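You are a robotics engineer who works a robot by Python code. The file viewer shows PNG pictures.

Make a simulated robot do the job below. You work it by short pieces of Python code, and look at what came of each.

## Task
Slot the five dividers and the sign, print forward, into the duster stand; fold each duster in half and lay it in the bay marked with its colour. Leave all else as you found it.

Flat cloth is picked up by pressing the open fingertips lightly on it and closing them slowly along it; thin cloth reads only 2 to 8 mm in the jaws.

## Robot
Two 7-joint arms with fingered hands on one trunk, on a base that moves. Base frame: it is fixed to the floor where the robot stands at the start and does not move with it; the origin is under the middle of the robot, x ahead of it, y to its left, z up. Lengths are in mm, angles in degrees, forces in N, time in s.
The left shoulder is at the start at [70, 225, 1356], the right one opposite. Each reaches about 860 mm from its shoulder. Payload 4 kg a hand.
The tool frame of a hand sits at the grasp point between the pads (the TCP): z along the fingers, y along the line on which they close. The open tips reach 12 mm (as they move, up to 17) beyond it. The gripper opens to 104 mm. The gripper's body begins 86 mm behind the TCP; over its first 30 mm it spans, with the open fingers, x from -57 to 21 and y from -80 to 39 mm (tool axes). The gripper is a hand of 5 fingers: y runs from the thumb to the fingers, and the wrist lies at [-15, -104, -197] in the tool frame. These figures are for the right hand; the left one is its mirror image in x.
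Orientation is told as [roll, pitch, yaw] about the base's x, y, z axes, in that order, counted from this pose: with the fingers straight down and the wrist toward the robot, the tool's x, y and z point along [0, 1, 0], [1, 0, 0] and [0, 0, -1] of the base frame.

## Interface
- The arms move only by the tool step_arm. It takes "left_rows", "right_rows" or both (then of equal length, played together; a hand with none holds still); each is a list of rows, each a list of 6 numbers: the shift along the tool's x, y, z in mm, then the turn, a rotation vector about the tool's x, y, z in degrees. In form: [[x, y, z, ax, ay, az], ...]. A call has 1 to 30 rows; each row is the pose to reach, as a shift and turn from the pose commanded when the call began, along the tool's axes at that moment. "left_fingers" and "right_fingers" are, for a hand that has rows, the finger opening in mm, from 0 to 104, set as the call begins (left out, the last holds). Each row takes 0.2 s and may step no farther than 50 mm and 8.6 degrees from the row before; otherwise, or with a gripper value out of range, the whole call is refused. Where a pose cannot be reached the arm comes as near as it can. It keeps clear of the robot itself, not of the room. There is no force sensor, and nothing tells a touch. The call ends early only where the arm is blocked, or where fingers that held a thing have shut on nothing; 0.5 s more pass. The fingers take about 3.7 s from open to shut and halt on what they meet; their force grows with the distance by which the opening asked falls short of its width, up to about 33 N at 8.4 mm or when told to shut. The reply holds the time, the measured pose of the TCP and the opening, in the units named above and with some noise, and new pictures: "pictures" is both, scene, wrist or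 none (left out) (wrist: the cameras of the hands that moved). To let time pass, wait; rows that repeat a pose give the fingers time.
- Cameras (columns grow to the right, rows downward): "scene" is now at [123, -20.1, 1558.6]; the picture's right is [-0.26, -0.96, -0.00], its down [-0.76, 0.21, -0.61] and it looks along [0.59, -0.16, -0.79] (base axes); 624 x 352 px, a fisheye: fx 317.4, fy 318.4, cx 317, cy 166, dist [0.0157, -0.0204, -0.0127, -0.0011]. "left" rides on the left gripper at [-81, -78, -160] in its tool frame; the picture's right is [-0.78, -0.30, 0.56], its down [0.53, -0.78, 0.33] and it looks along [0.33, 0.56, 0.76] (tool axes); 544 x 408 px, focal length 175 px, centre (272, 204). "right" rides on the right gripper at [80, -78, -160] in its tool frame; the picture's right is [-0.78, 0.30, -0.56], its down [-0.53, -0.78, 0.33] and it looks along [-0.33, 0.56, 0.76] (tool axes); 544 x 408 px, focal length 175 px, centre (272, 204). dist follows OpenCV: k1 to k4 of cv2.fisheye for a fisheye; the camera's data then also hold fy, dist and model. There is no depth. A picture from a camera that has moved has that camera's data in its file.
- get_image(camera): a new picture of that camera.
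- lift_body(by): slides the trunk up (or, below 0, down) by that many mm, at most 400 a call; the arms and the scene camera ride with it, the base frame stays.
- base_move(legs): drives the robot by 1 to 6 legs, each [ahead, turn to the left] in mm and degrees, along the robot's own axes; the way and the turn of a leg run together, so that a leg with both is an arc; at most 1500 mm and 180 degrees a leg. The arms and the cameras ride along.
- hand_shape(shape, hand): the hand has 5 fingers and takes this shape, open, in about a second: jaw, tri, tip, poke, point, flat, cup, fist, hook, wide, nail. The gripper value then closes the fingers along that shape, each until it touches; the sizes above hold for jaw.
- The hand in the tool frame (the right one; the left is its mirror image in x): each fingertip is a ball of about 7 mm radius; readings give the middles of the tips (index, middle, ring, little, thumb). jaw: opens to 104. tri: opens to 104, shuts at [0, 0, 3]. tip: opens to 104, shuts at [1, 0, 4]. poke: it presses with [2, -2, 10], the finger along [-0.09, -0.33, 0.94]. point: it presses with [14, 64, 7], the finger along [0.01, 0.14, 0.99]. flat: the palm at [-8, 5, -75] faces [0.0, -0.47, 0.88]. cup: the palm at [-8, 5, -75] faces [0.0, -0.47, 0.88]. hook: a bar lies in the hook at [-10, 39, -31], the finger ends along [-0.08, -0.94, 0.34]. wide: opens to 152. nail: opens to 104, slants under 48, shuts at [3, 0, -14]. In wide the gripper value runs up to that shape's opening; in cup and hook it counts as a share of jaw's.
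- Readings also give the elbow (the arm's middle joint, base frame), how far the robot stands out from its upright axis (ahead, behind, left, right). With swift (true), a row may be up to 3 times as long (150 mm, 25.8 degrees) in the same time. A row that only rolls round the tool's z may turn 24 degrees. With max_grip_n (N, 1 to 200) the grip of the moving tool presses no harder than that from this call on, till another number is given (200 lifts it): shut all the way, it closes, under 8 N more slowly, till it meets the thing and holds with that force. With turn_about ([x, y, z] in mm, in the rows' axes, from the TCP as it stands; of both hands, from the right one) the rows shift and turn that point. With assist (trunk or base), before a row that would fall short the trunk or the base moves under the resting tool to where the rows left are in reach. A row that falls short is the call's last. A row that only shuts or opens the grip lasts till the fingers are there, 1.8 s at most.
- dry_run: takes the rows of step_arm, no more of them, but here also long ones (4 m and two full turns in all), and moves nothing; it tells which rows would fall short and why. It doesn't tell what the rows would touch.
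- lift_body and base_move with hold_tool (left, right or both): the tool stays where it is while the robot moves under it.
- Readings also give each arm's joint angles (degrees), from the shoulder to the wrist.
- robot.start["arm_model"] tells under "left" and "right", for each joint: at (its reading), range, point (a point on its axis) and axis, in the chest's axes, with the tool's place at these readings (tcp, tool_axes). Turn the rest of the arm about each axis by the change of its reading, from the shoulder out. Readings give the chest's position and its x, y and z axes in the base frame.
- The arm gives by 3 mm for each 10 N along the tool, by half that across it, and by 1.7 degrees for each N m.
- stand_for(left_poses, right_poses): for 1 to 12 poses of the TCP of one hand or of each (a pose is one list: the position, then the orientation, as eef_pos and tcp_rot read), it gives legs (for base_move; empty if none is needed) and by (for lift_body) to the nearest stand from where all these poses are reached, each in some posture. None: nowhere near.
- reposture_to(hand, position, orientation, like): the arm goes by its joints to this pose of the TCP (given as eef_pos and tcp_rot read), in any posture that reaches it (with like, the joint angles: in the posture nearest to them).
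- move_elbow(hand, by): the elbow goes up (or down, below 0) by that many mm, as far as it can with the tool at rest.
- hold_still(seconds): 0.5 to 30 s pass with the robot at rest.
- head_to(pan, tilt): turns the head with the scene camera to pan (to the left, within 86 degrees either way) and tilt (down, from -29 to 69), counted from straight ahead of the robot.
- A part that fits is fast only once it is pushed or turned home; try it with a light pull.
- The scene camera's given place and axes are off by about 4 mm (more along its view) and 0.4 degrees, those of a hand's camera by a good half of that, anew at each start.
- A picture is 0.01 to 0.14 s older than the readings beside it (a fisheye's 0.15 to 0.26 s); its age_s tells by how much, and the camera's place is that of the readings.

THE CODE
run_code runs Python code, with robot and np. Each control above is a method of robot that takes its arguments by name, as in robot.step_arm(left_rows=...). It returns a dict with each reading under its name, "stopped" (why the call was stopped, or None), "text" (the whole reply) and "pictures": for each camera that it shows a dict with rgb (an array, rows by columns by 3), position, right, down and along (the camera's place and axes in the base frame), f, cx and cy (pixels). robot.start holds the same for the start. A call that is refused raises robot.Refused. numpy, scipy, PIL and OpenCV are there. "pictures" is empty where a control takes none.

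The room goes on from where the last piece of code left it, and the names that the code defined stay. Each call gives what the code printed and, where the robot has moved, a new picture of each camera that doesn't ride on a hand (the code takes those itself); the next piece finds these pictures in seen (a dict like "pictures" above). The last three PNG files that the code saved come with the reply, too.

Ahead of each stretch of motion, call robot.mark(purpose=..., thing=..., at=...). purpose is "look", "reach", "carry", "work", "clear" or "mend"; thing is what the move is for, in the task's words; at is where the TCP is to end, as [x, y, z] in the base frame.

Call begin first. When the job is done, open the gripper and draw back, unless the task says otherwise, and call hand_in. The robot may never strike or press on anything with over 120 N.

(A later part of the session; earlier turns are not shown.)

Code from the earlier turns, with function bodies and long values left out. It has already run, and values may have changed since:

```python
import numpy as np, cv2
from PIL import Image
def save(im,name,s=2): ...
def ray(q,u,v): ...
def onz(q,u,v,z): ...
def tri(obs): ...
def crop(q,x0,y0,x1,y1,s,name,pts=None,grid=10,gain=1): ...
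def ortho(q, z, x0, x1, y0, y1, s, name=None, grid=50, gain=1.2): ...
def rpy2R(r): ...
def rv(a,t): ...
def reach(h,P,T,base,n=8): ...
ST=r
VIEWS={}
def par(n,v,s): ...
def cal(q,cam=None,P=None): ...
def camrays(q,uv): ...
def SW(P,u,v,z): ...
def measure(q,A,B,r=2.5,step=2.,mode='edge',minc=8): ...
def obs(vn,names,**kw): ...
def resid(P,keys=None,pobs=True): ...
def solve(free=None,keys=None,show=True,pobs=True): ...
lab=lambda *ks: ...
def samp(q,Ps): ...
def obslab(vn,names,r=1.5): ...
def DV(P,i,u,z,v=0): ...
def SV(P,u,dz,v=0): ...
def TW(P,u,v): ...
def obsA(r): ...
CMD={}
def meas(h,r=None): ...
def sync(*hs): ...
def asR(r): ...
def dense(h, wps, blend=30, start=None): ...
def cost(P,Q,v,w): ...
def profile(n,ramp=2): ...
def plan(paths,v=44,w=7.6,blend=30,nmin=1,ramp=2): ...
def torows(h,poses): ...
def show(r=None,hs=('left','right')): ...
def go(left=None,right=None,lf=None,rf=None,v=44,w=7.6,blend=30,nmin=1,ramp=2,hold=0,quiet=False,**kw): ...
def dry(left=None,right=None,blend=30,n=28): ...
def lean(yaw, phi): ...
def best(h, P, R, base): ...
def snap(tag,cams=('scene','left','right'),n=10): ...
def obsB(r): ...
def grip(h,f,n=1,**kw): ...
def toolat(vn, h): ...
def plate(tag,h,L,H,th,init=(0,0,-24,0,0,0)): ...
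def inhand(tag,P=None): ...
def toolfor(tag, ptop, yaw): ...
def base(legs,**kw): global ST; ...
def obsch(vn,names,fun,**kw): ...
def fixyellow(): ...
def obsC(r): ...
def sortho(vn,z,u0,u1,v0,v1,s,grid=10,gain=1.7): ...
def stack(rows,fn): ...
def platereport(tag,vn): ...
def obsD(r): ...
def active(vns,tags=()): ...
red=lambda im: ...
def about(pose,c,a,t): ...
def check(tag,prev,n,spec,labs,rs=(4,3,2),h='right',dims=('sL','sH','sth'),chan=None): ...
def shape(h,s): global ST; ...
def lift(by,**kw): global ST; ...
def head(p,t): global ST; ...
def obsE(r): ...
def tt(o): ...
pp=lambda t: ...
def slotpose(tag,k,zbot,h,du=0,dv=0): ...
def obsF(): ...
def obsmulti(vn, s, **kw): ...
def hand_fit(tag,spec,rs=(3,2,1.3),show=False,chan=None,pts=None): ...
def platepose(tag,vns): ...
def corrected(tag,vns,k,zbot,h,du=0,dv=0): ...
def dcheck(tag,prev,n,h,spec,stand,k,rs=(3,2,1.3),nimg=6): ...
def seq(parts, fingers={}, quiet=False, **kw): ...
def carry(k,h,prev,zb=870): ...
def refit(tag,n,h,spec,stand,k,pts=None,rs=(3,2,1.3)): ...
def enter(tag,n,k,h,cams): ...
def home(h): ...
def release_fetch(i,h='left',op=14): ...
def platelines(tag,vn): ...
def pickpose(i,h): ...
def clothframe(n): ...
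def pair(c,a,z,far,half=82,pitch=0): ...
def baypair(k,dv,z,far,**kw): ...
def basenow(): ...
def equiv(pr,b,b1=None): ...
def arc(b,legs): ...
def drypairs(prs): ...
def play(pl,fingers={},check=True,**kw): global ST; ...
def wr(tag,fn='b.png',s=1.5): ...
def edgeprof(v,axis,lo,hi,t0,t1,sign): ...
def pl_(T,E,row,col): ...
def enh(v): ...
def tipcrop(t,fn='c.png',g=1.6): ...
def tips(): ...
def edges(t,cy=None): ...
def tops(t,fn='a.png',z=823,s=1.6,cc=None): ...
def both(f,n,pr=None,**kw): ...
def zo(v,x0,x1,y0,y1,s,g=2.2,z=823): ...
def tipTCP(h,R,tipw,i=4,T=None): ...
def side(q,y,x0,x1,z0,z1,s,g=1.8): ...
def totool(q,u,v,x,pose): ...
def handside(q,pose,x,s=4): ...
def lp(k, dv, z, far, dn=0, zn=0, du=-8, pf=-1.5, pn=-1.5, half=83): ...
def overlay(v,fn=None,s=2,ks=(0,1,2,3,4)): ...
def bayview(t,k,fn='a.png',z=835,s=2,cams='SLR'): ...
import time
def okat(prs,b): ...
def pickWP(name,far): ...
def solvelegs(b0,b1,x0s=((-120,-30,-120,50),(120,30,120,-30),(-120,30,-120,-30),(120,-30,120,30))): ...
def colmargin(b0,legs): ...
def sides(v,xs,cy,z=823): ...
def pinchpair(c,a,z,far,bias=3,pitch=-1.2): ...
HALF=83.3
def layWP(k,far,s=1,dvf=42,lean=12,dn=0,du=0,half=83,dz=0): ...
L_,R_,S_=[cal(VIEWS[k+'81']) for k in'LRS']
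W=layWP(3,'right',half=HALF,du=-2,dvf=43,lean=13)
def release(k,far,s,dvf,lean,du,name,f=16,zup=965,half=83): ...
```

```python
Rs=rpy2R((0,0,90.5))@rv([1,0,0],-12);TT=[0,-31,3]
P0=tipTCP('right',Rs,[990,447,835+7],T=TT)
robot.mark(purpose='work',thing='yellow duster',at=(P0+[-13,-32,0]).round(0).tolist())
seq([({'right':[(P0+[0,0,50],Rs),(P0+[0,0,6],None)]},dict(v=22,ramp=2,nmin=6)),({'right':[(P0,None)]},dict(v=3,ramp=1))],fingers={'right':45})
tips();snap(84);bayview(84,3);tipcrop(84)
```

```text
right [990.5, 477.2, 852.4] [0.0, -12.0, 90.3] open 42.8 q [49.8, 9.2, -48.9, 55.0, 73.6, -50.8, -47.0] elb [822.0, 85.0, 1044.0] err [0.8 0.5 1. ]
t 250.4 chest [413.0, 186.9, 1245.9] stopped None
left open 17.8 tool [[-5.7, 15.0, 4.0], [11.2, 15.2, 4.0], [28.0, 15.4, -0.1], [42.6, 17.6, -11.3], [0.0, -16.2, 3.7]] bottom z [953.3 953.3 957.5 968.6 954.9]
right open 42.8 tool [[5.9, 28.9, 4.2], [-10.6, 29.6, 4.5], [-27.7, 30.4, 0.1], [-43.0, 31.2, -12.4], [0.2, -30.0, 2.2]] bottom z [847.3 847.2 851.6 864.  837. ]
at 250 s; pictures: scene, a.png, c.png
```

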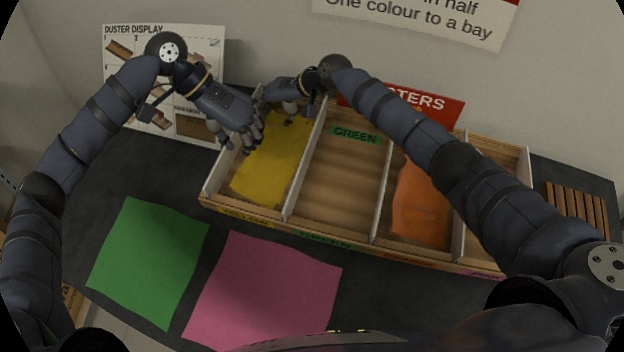

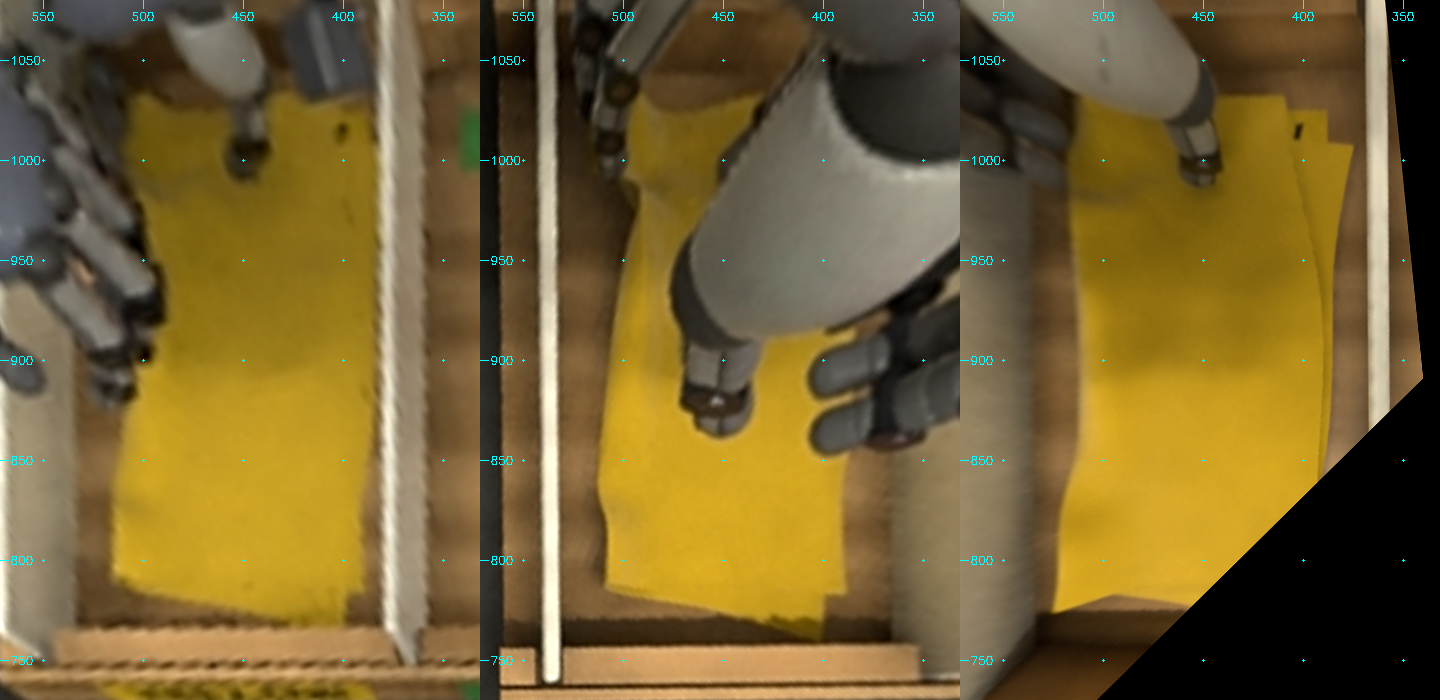

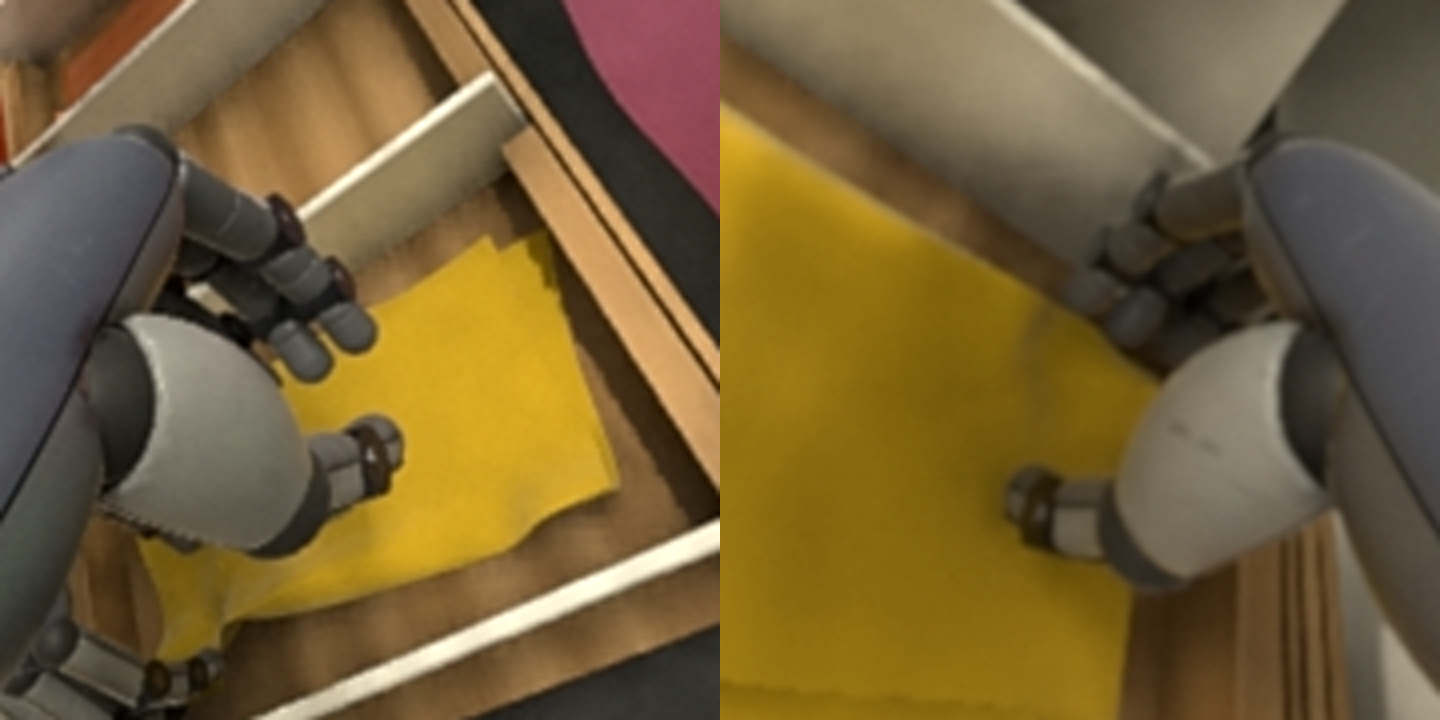

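```python
P1=P0+[0,0,-2.2]
play({'right':[(P1,Rs)]*2});show(hs=('right',));tips()
err=meas('right')[0][2]-P1[2]
if err<1.0:
    P1=P1+[0,0,-1.0];play({'right':[(P1,Rs)]});show(hs=('right',));tips()
play({'right':[(P1+np.array([-6,-15,0])*(i+1)/3,Rs) for i in range(3)]});show(hs=('right',));tips()
snap(85);bayview(85,3)
```

```text
right [990.5, 476.9, 851.8] [0.0, -11.8, 90.3] open 43.9 q [49.9, 9.1, -49.0, 54.8, 73.5, -50.8, -47.0] elb [822.0, 86.0, 1045.0] err [0.8 0.2 2.6]
t 251.1 chest [412.5, 186.5, 1246.0] stopped None
left open 17.8 tool [[-5.7, 15.0, 4.0], [11.2, 15.2, 4.0], [28.0, 15.4, -0.1], [42.6, 17.6, -11.3], [0.0, -16.2, 3.7]] bottom z [953.4 953.4 957.6 968.7 955. ]
right open 43.9 tool [[5.9, 28.9, 4.2], [-10.6, 29.6, 4.5], [-27.7, 30.4, 0.1], [-43.0, 31.2, -12.4], [0.2, -30.0, 2.2]] bottom z [846.6 846.4 850.9 863.3 836.5]
right [984.0, 463.4, 851.5] [0.0, -12.0, 90.3] open 44.3 q [47.8, 12.0, -49.0, 60.1, 72.7, -51.0, -44.9] elb [821.0, 67.0, 1037.0] err [0.3 1.7 2.3]
t 252.2 chest [412.8, 186.9, 1245.9] stopped None
left open 17.8 tool [[-5.7, 15.0, 4.0], [11.2, 15.2, 4.0], [28.0, 15.4, -0.1], [42.6, 17.6, -11.3], [0.0, -16.2, 3.7]] bottom z [953.3 953.3 957.5 968.6 954.9]
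right open 44.3 tool [[5.9, 28.9, 4.2], [-10.6, 29.6, 4.5], [-27.7, 30.4, 0.1], [-43.0, 31.2, -12.4], [0.2, -30.0, 2.2]] bottom z [846.4 846.3 850.7 863.1 836.1]
at 252 s; pictures: scene, a.png
```

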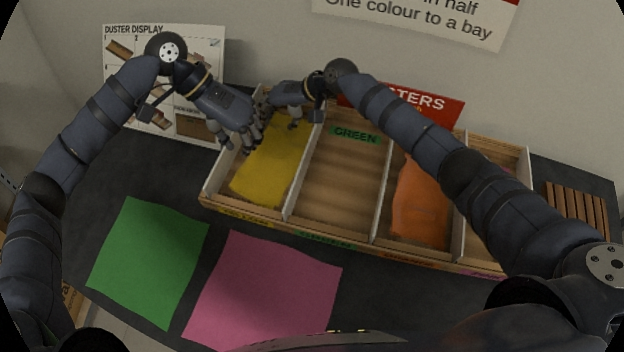

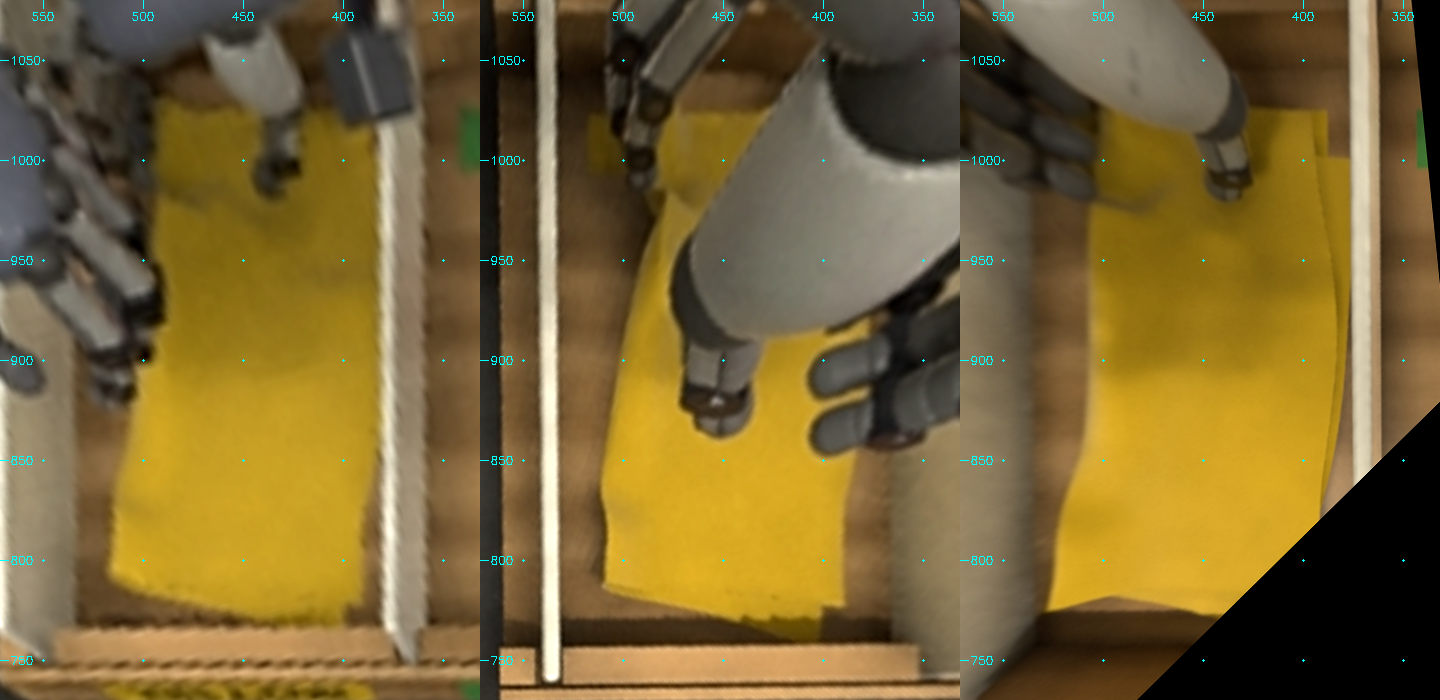

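```python
Rs2=rpy2R((0,0,90.5))@rv([1,0,0],-10)@rv([0,1,0],-8)
T=np.array(ST['right_fingertips'])
Q0=tipTCP('right',Rs2,[1017.5,427,834.5+7]);print((Q0+T@Rs2.T).round(1))
if (Q0+T@Rs2.T)[3,2]<(Q0+T@Rs.T)[3,2]-1:
    Rs2=rpy2R((0,0,90.5))@rv([1,0,0],-10)@rv([0,1,0],8);Q0=tipTCP('right',Rs2,[1017.5,427,834.5+7]);print((Q0+T@Rs2.T).round(1))
print('wrist',(Q0+Rs2@[-15,-104,-197]).round(0),'cam',(Q0+Rs2@[80,-78,-160]).round(0))
crop(VIEWS['R85'],200,190,340,380,6,'a.png',gain=1.8)
Image.fromarray(ortho(cal(VIEWS['R85']),836,960,1060,360,520,7,grid=10,gain=1.8)).save('b.png')
```

```text
[[1011.6  485.4  849. ]
 [1028.   485.9  851.1]
 [1044.3  485.7  857.9]
 [1057.8  484.1  872.3]
 [1017.5  427.   841.5]]
wrist [1006.  319. 1025.] cam [917. 353. 980.]
at 252 s; pictures: a.png, b.png
```

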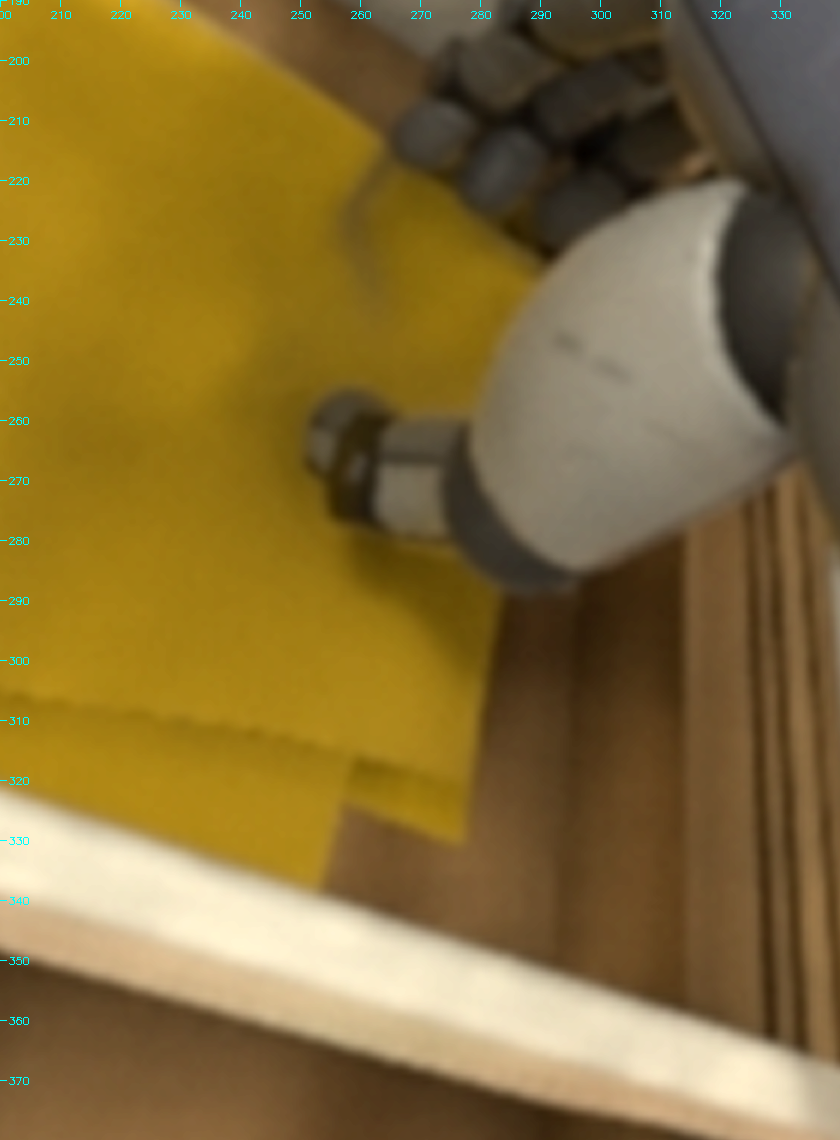

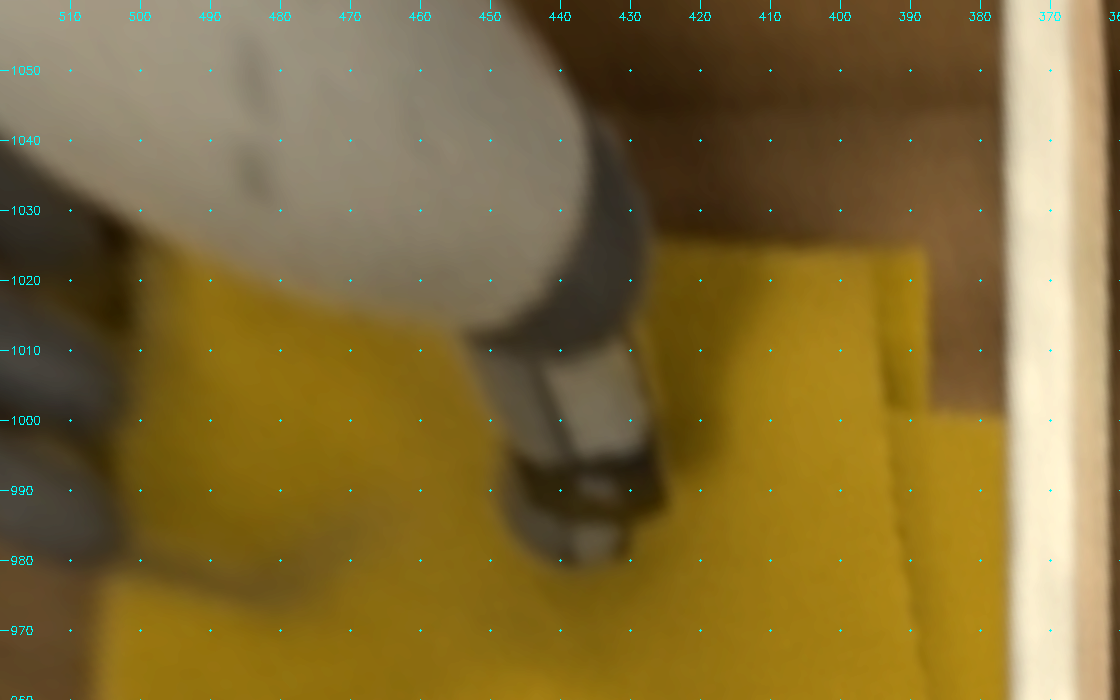

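```python
Rs2=rpy2R((0,0,102))@rv([1,0,0],-12)@rv([0,1,0],-8)
Q0=tipTCP('right',Rs2,[1017,428,833.8+7]);print((Q0+T@Rs2.T).round(1),(Q0+Rs2@[-15,-104,-197]).round(0))
P=CMD['right'][0]
seq([({'right':[(P+[2,0,16],None),(Q0+[0,0,17],Rs2),(Q0+[0,0,4],None)]},dict(v=14,w=5,ramp=1,blend=8)),({'right':[(Q0,None)]*1},dict(v=2,ramp=1))])
tips();snap(86);bayview(86,3)
```

```text
[[ 999.7  483.8  850.3]
 [1015.6  487.5  852.4]
 [1031.7  490.3  859.2]
 [1045.3  490.9  873.5]
 [1017.   428.   840.8]] [1028.  314. 1020.]
right [1011.6, 456.7, 852.0] [-8.2, -11.9, 102.0] open 44.4 q [50.7, 10.4, -47.1, 51.9, 79.1, -53.8, -66.0] elb [827.0, 79.0, 1050.0] err [0.7 0.5 2.8]
t 254.1 chest [412.4, 186.4, 1246.0] stopped None
left open 17.8 tool [[-5.7, 15.0, 4.0], [11.2, 15.2, 4.0], [28.0, 15.4, -0.1], [42.6, 17.6, -11.3], [0.0, -16.2, 3.7]] bottom z [953.6 953.6 957.8 968.9 955.2]
right open 44.4 tool [[5.9, 28.9, 4.2], [-10.6, 29.6, 4.5], [-27.7, 30.4, 0.1], [-43.0, 31.2, -12.4], [0.2, -30.0, 2.2]] bottom z [846.1 848.2 855.  869.4 836.7]
at 254 s; pictures: scene, a.png
```

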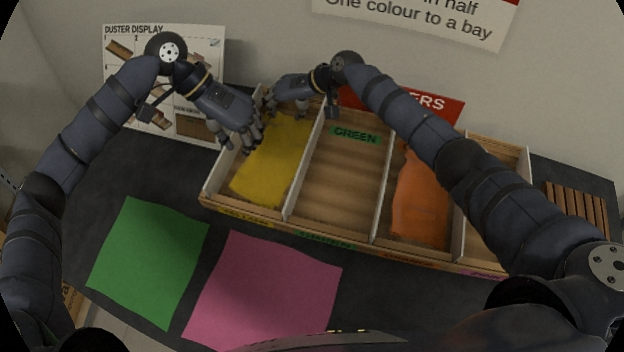

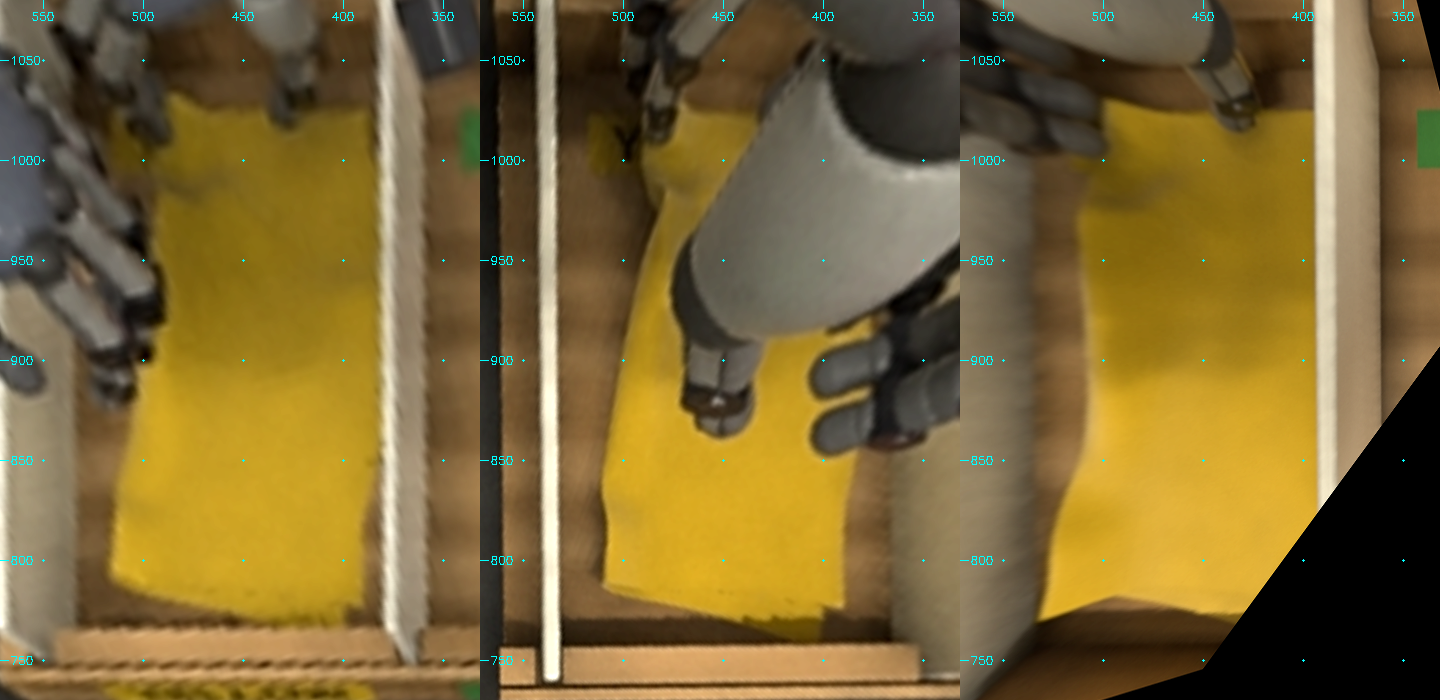

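```python
Q1=Q0+[0,0,1.7]
play({'right':[(Q1,Rs2)]+[(Q1+np.array([-13,-16,0])*(i+1)/4,Rs2) for i in range(4)]});show(hs=('right',));tips()
snap(87);bayview(87,3);crop(VIEWS['S87'],220,80,340,230,6,'c.png',gain=1.5)
```

```text
right [998.4, 440.8, 851.4] [-8.2, -11.9, 102.1] open 43.9 q [48.4, 14.8, -49.2, 60.0, 78.9, -53.0, -61.7] elb [827.0, 52.0, 1041.0] err [0.5 0.6 0.5]
t 255.6 chest [412.8, 186.8, 1245.5] stopped None
left open 17.8 tool [[-5.7, 15.0, 4.0], [11.2, 15.2, 4.0], [28.0, 15.4, -0.1], [42.6, 17.6, -11.3], [0.0, -16.2, 3.7]] bottom z [953.4 953.4 957.6 968.7 955. ]
right open 43.9 tool [[5.9, 28.9, 4.2], [-10.6, 29.6, 4.5], [-27.7, 30.4, 0.1], [-43.0, 31.2, -12.4], [0.2, -29.4, 2.9]] bottom z [845.5 847.6 854.4 868.8 835.5]
at 256 s; pictures: scene, a.png, c.png
```

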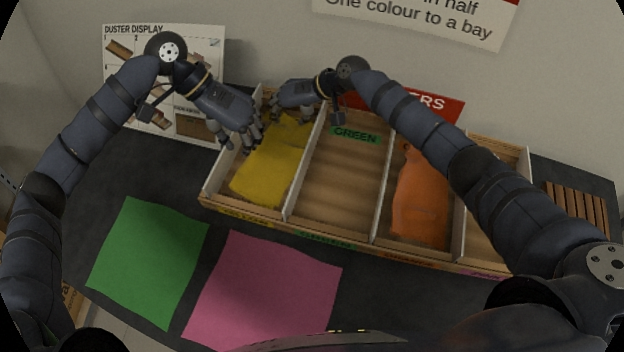

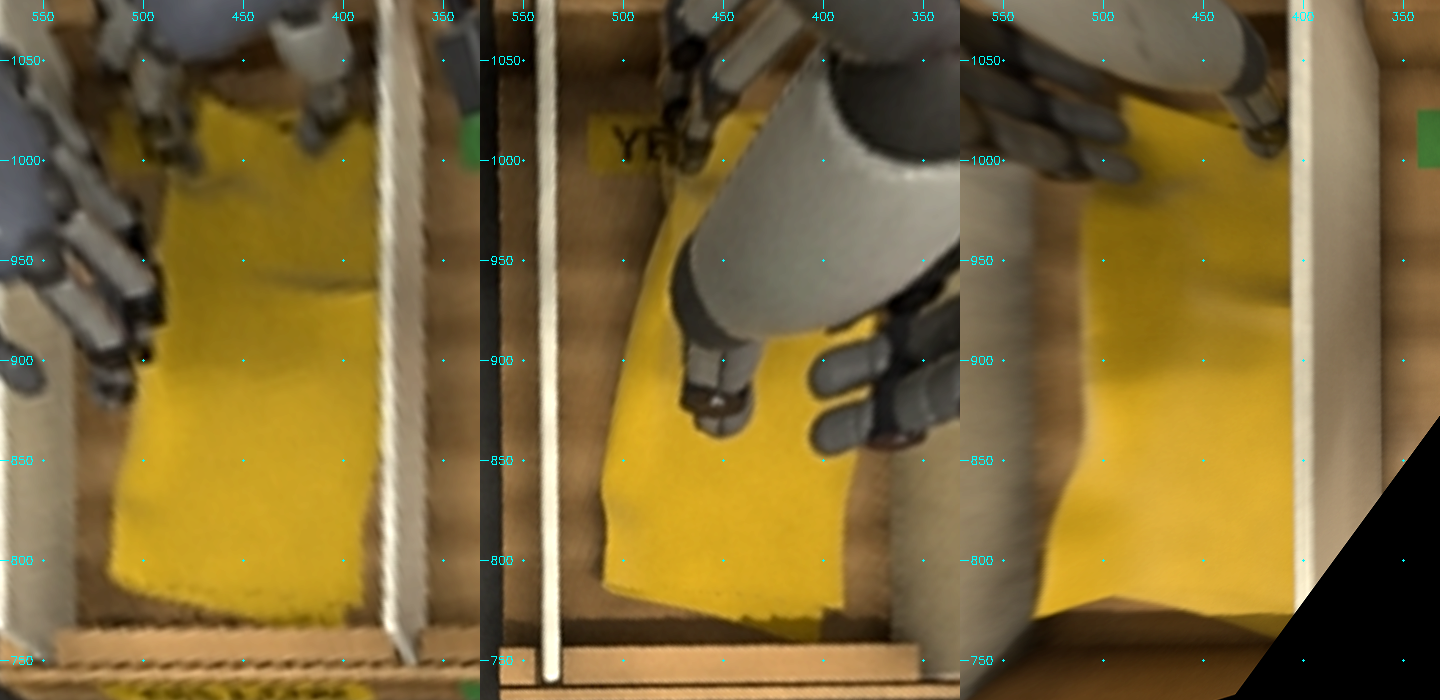

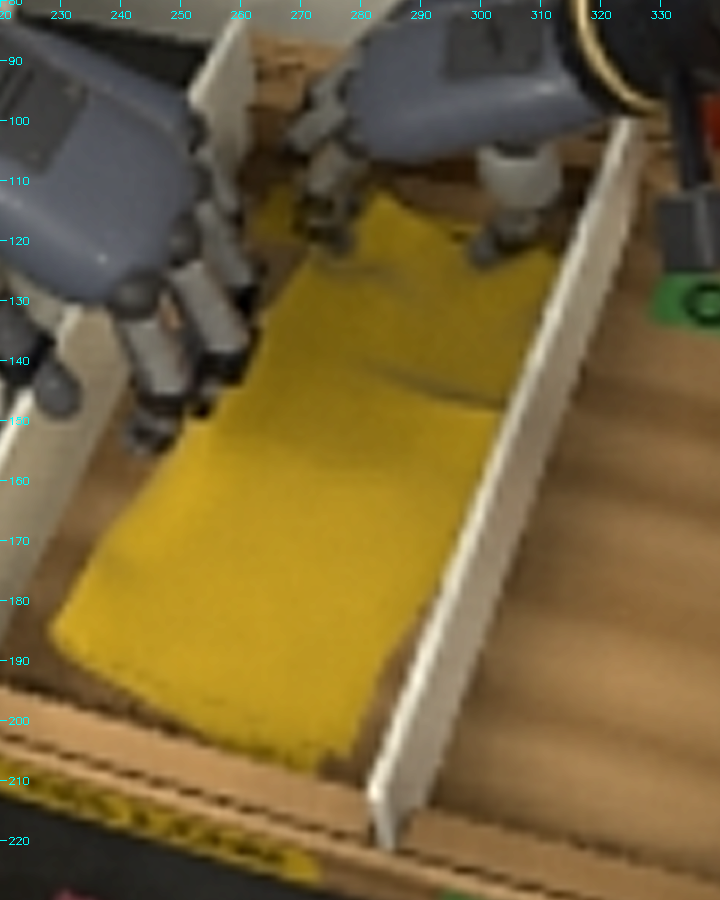

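```python
Rv=rpy2R((0,0,92))@rv([1,0,0],-2);P=CMD['right'][0]
robot.mark(purpose='clear',thing='yellow duster',at=[975,480,970])
go(right=[(P+[0,6,45],None),([975,482,970],Rv)],v=24,w=5,ramp=2)
snap(88);bayview(88,3);wr(88)
Image.fromarray(ortho(cal(VIEWS['R88']),836,750,1060,350,540,3.6,grid=10,gain=1.8)).save('c.png')
```

```text
right [975.0, 481.9, 969.7] [-0.1, -1.9, 91.9] open 44.3 q [62.4, 9.7, -53.3, 65.1, 68.1, -68.1, -27.0] elb [856.0, 99.0, 1103.9] err [ 0.  -0.1 -0.3]
t 257.6 chest [413.1, 187.0, 1245.4] stopped None
at 258 s; pictures: scene, a.png, b.png, c.png
```

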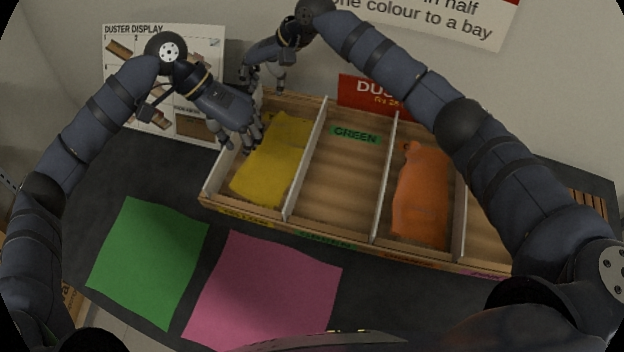

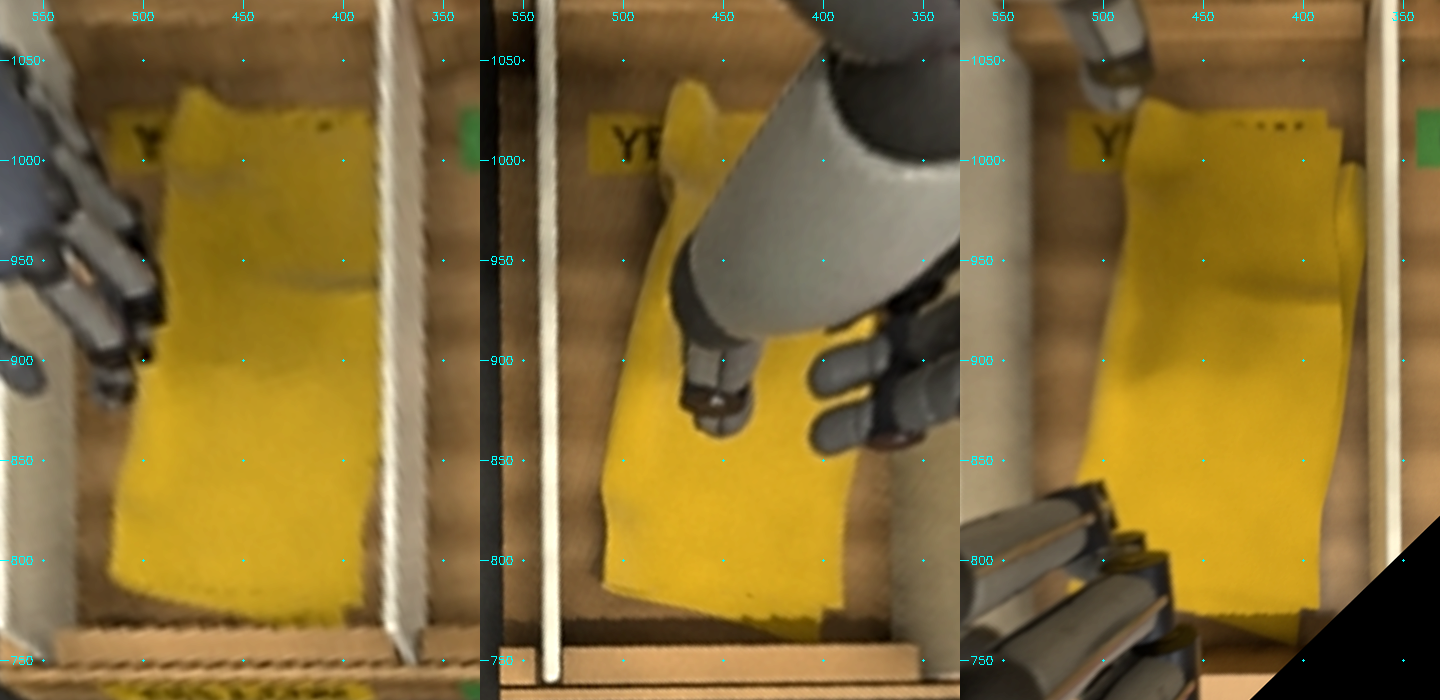

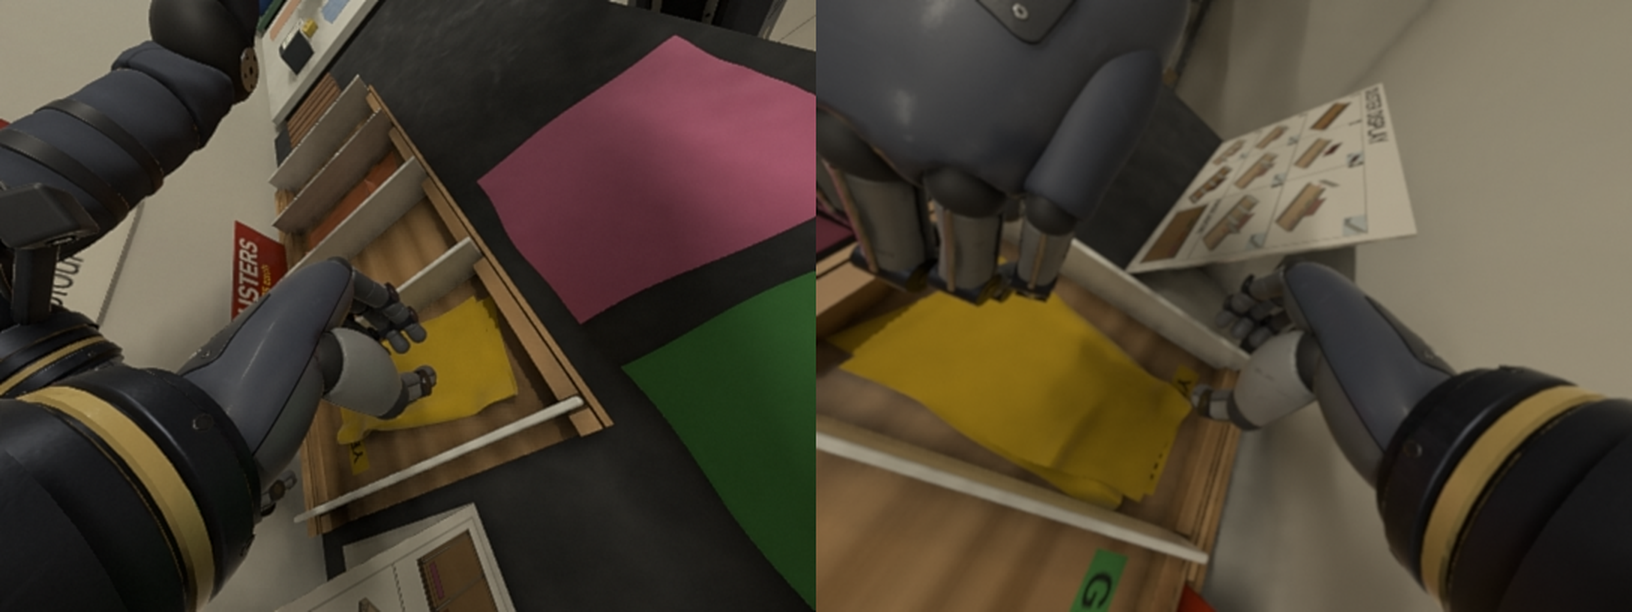

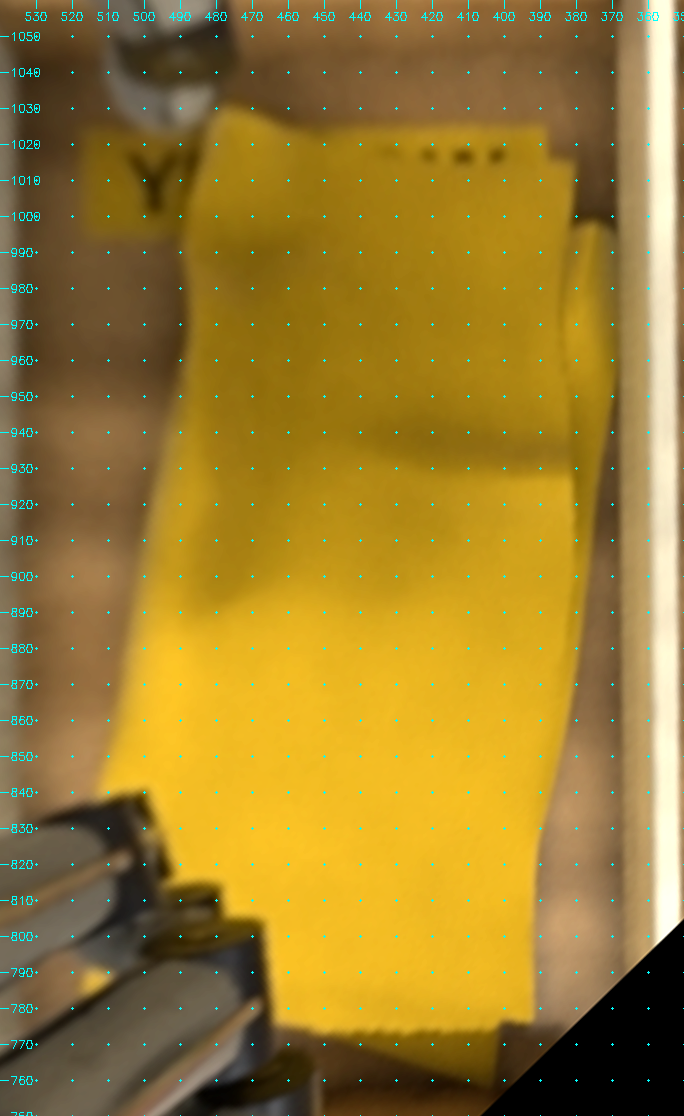

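```python
Z=basenow()[3]
def okm(prs,b):
    # own model, quick: smallest joint margin or None
    m=[]
    for w in prs:
        for h in w:
            r=reach(h,w[h][0],w[h][1],b,n=3)
            if r is None: return None
            m.append(r[0])
    return min(m)
t0=time.time()
for far_ in('right','left'):
    Wp=pickWP('green',far_)
    for th in(25,40,55):
        print(far_,th,[(x,y,okat(Wp,(x,y,th,Z))) for x in(230,280) for y in(160,220,280)])
print(time.time()-t0)
save(VIEWS['S80']['rgb'],'a.png',2);save(VIEWS['R80']['rgb'],'b.png',2);save(VIEWS['S88']['rgb'],'c.png',2)
```

```text
right 25 [(230, 160, False), (230, 220, True), (230, 280, True), (280, 160, False), (280, 220, True), (280, 280, True)]
right 40 [(230, 160, True), (230, 220, True), (230, 280, True), (280, 160, True), (280, 220, True), (280, 280, True)]
right 55 [(230, 160, True), (230, 220, True), (230, 280, True), (280, 160, True), (280, 220, True), (280, 280, True)]
left 25 [(230, 160, False), (230, 220, True), (230, 280, True), (280, 160, False), (280, 220, True), (280, 280, True)]
left 40 [(230, 160, False), (230, 220, False), (230, 280, True), (280, 160, True), (280, 220, True), (280, 280, True)]
left 55 [(230, 160, False), (230, 220, False), (230, 280, False), (280, 160, False), (280, 220, False), (280, 280, True)]
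26.955655574798584
at 258 s; pictures: scene, a.png, b.png, c.png
```

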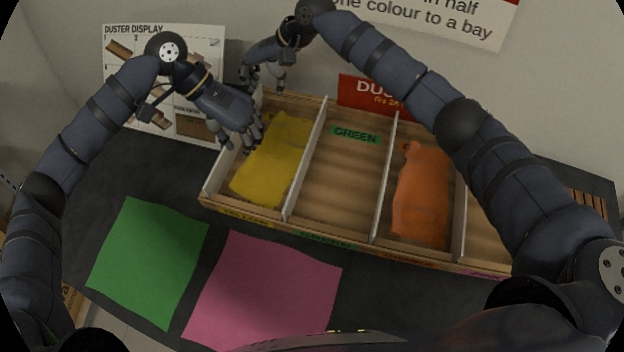

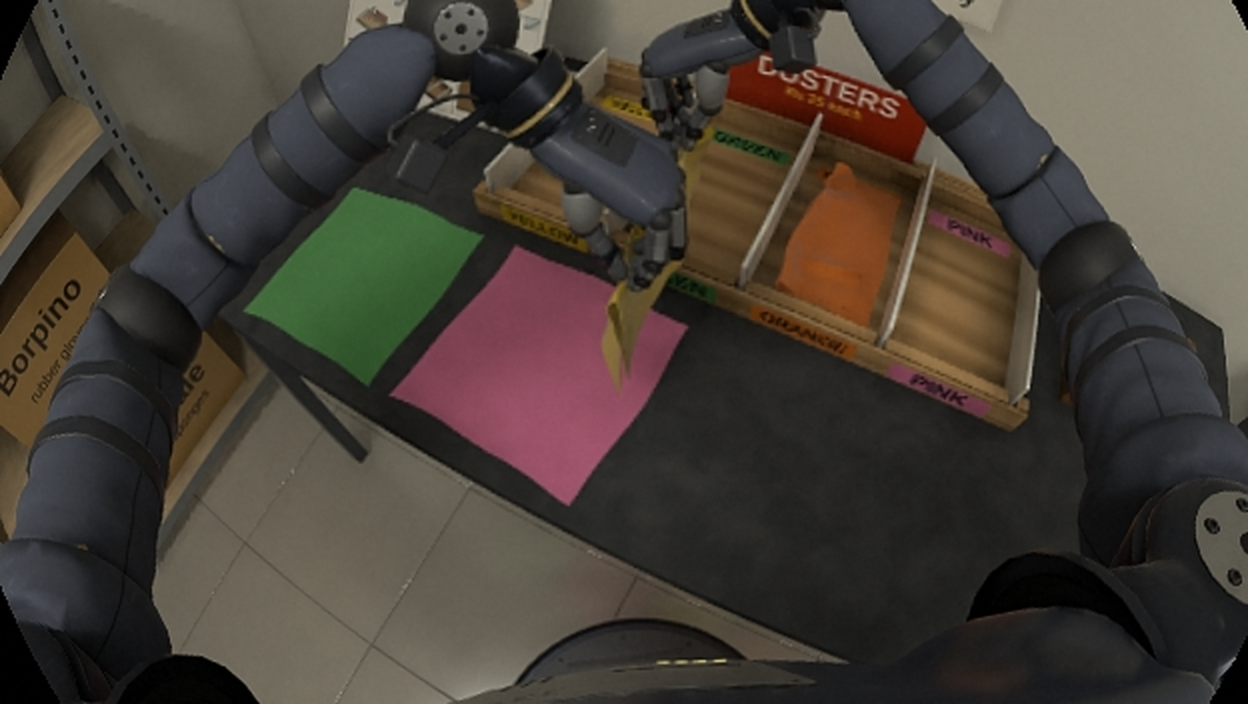

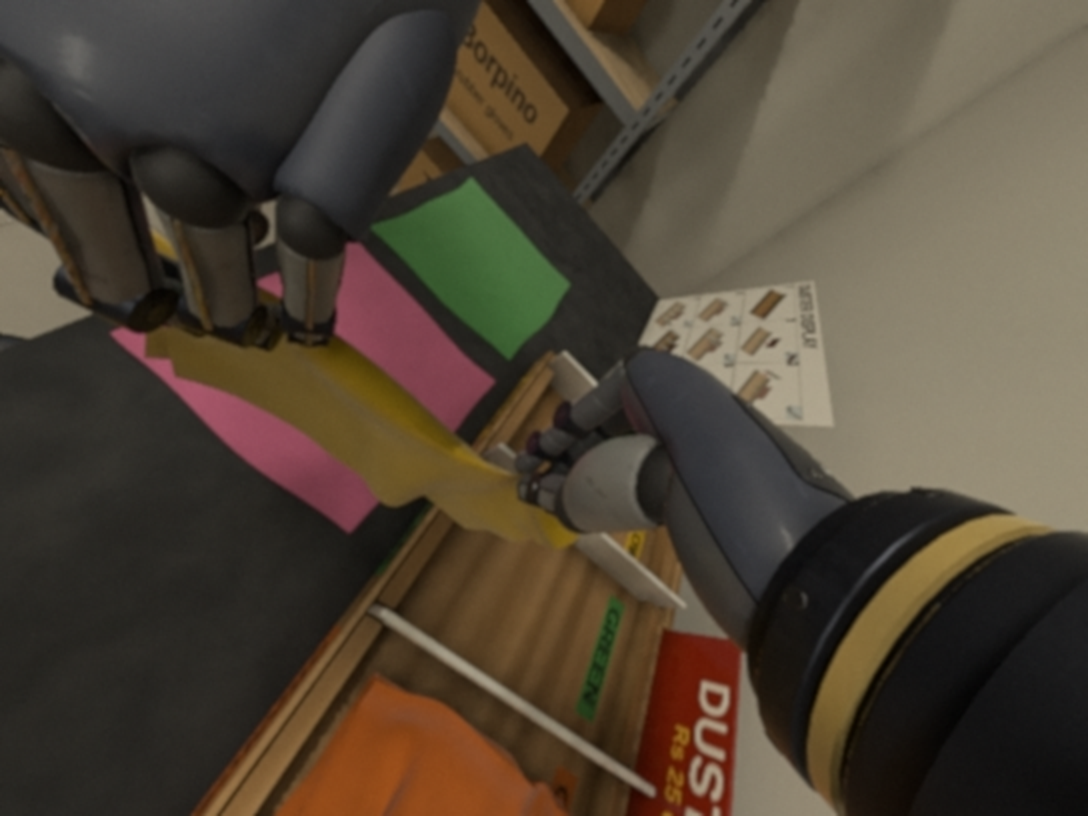

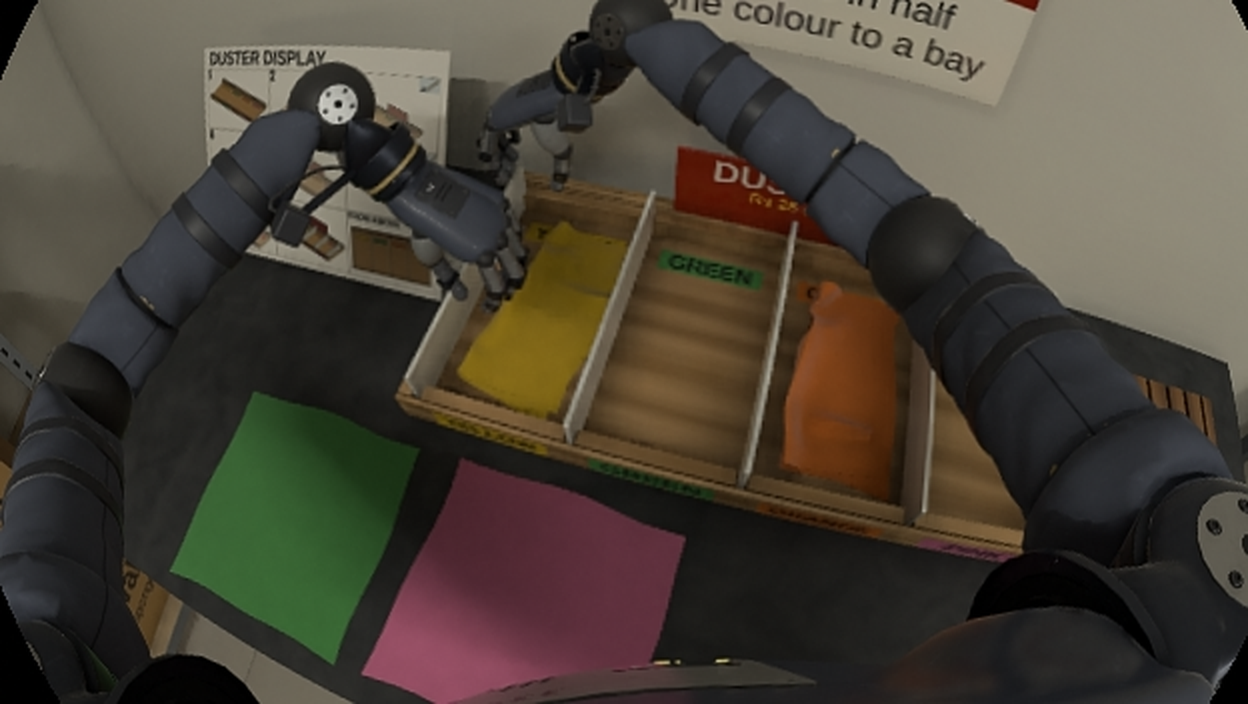

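```python
S_,R_=cal(VIEWS['S80']),cal(VIEWS['R80'])
print('table corner',onz(R_,527/2,144/2,822),'leg',onz(S_,362/2,460/2,0),'shelf joint',tri([(S_,112/2,137/2),(R_,636/2,122/2)]))
Wp=pickWP('green','right')
print('here',okat(Wp,basenow()))
for lg in([0,10],[-40,15],[-80,20],[-120,20],[-120,10],[-160,20]):
    b=arc(basenow(),[lg]);print(lg,np.round(b[:3]),okat(Wp,b),okm(Wp,b),colmargin(basenow(),[lg]))
for s in(1,-1):
    Wl=layWP(2,'right',s=s);print(s,[(b,okat(Wl,b+(Z,))) for b in((413,187,25),(425,190,15),(435,200,5),(400,180,20))])
for v in('S80','S81','S88','R80'):print(v,[tuple(float(t) for t in q) for q in sides(v,(455,485,567,649,680),643.5)])
Image.fromarray(np.hstack([ortho(cal(VIEWS[v]),823,410,740,190,810,1.2,gain=1.5) for v in('S81','S80')])).save('a.png')
```

```text
table corner [ 420.62862631 1012.92380987  822.        ] leg [453.30161953 962.58839629   0.        ] shelf joint (array([ 533.5, 1314.4,  927.3]), [[-0.1, -1.4], [-1.1, 0.4]])
here False
[0, 10] [413. 187.  35.] True 6 -7
[-40, 15] [379. 166.  40.] True 4 14
[-80, 20] [348. 142.  45.] True 4 14
[-120, 20] [315. 119.  45.] True 4 14
[-120, 10] [309. 128.  35.] True 4 14
[-160, 20] [282.  97.  45.] True 7 14
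1 [((413, 187, 25), True), ((425, 190, 15), True), ((435, 200, 5), True), ((400, 180, 20), True)]
-1 [((413, 187, 25), True), ((425, 190, 15), True), ((435, 200, 5), True), ((400, 180, 20), True)]
S80 [(455.0, 767.9000244140625, 519.7999877929688, 643.9000244140625), (485.0, 768.2000122070312, 520.5, 644.4000244140625), (567.0, 769.0999755859375, 515.0999755859375, 642.0999755859375), (649.0, 767.0999755859375, 519.7000122070312, 643.4000244140625), (680.0, 771.5, 522.5999755859375, 647.0)]
S81 [(455.0, 768.2999877929688, 519.5, 643.9000244140625), (485.0, 767.2999877929688, 520.4000244140625, 643.9000244140625), (567.0, 768.5, 514.9000244140625, 641.7000122070312), (649.0, 767.5, 520.0, 643.7000122070312), (680.0, 771.7000122070312, 523.5999755859375, 647.7000122070312)]
S88 [(455.0, 767.7000122070312, 519.7000122070312, 643.7000122070312), (485.0, 767.4000244140625, 520.7999877929688, 644.0999755859375), (567.0, 768.5, 515.0, 641.7999877929688), (649.0, 767.0999755859375, 520.0999755859375, 643.5999755859375), (680.0, 771.0, 522.7999877929688, 646.9000244140625)]
R80 [(455.0, 769.7999877929688, 521.0999755859375, 645.4000244140625), (485.0, 770.2000122070312, 521.2000122070312, 645.7000122070312), (567.0, 770.2000122070312, 514.7999877929688, 642.5), (649.0, 770.0999755859375, 520.4000244140625, 645.2999877929688), (680.0, 773.4000244140625, 522.5999755859375, 648.0)]
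at 258 s; pictures: scene, a.png
```

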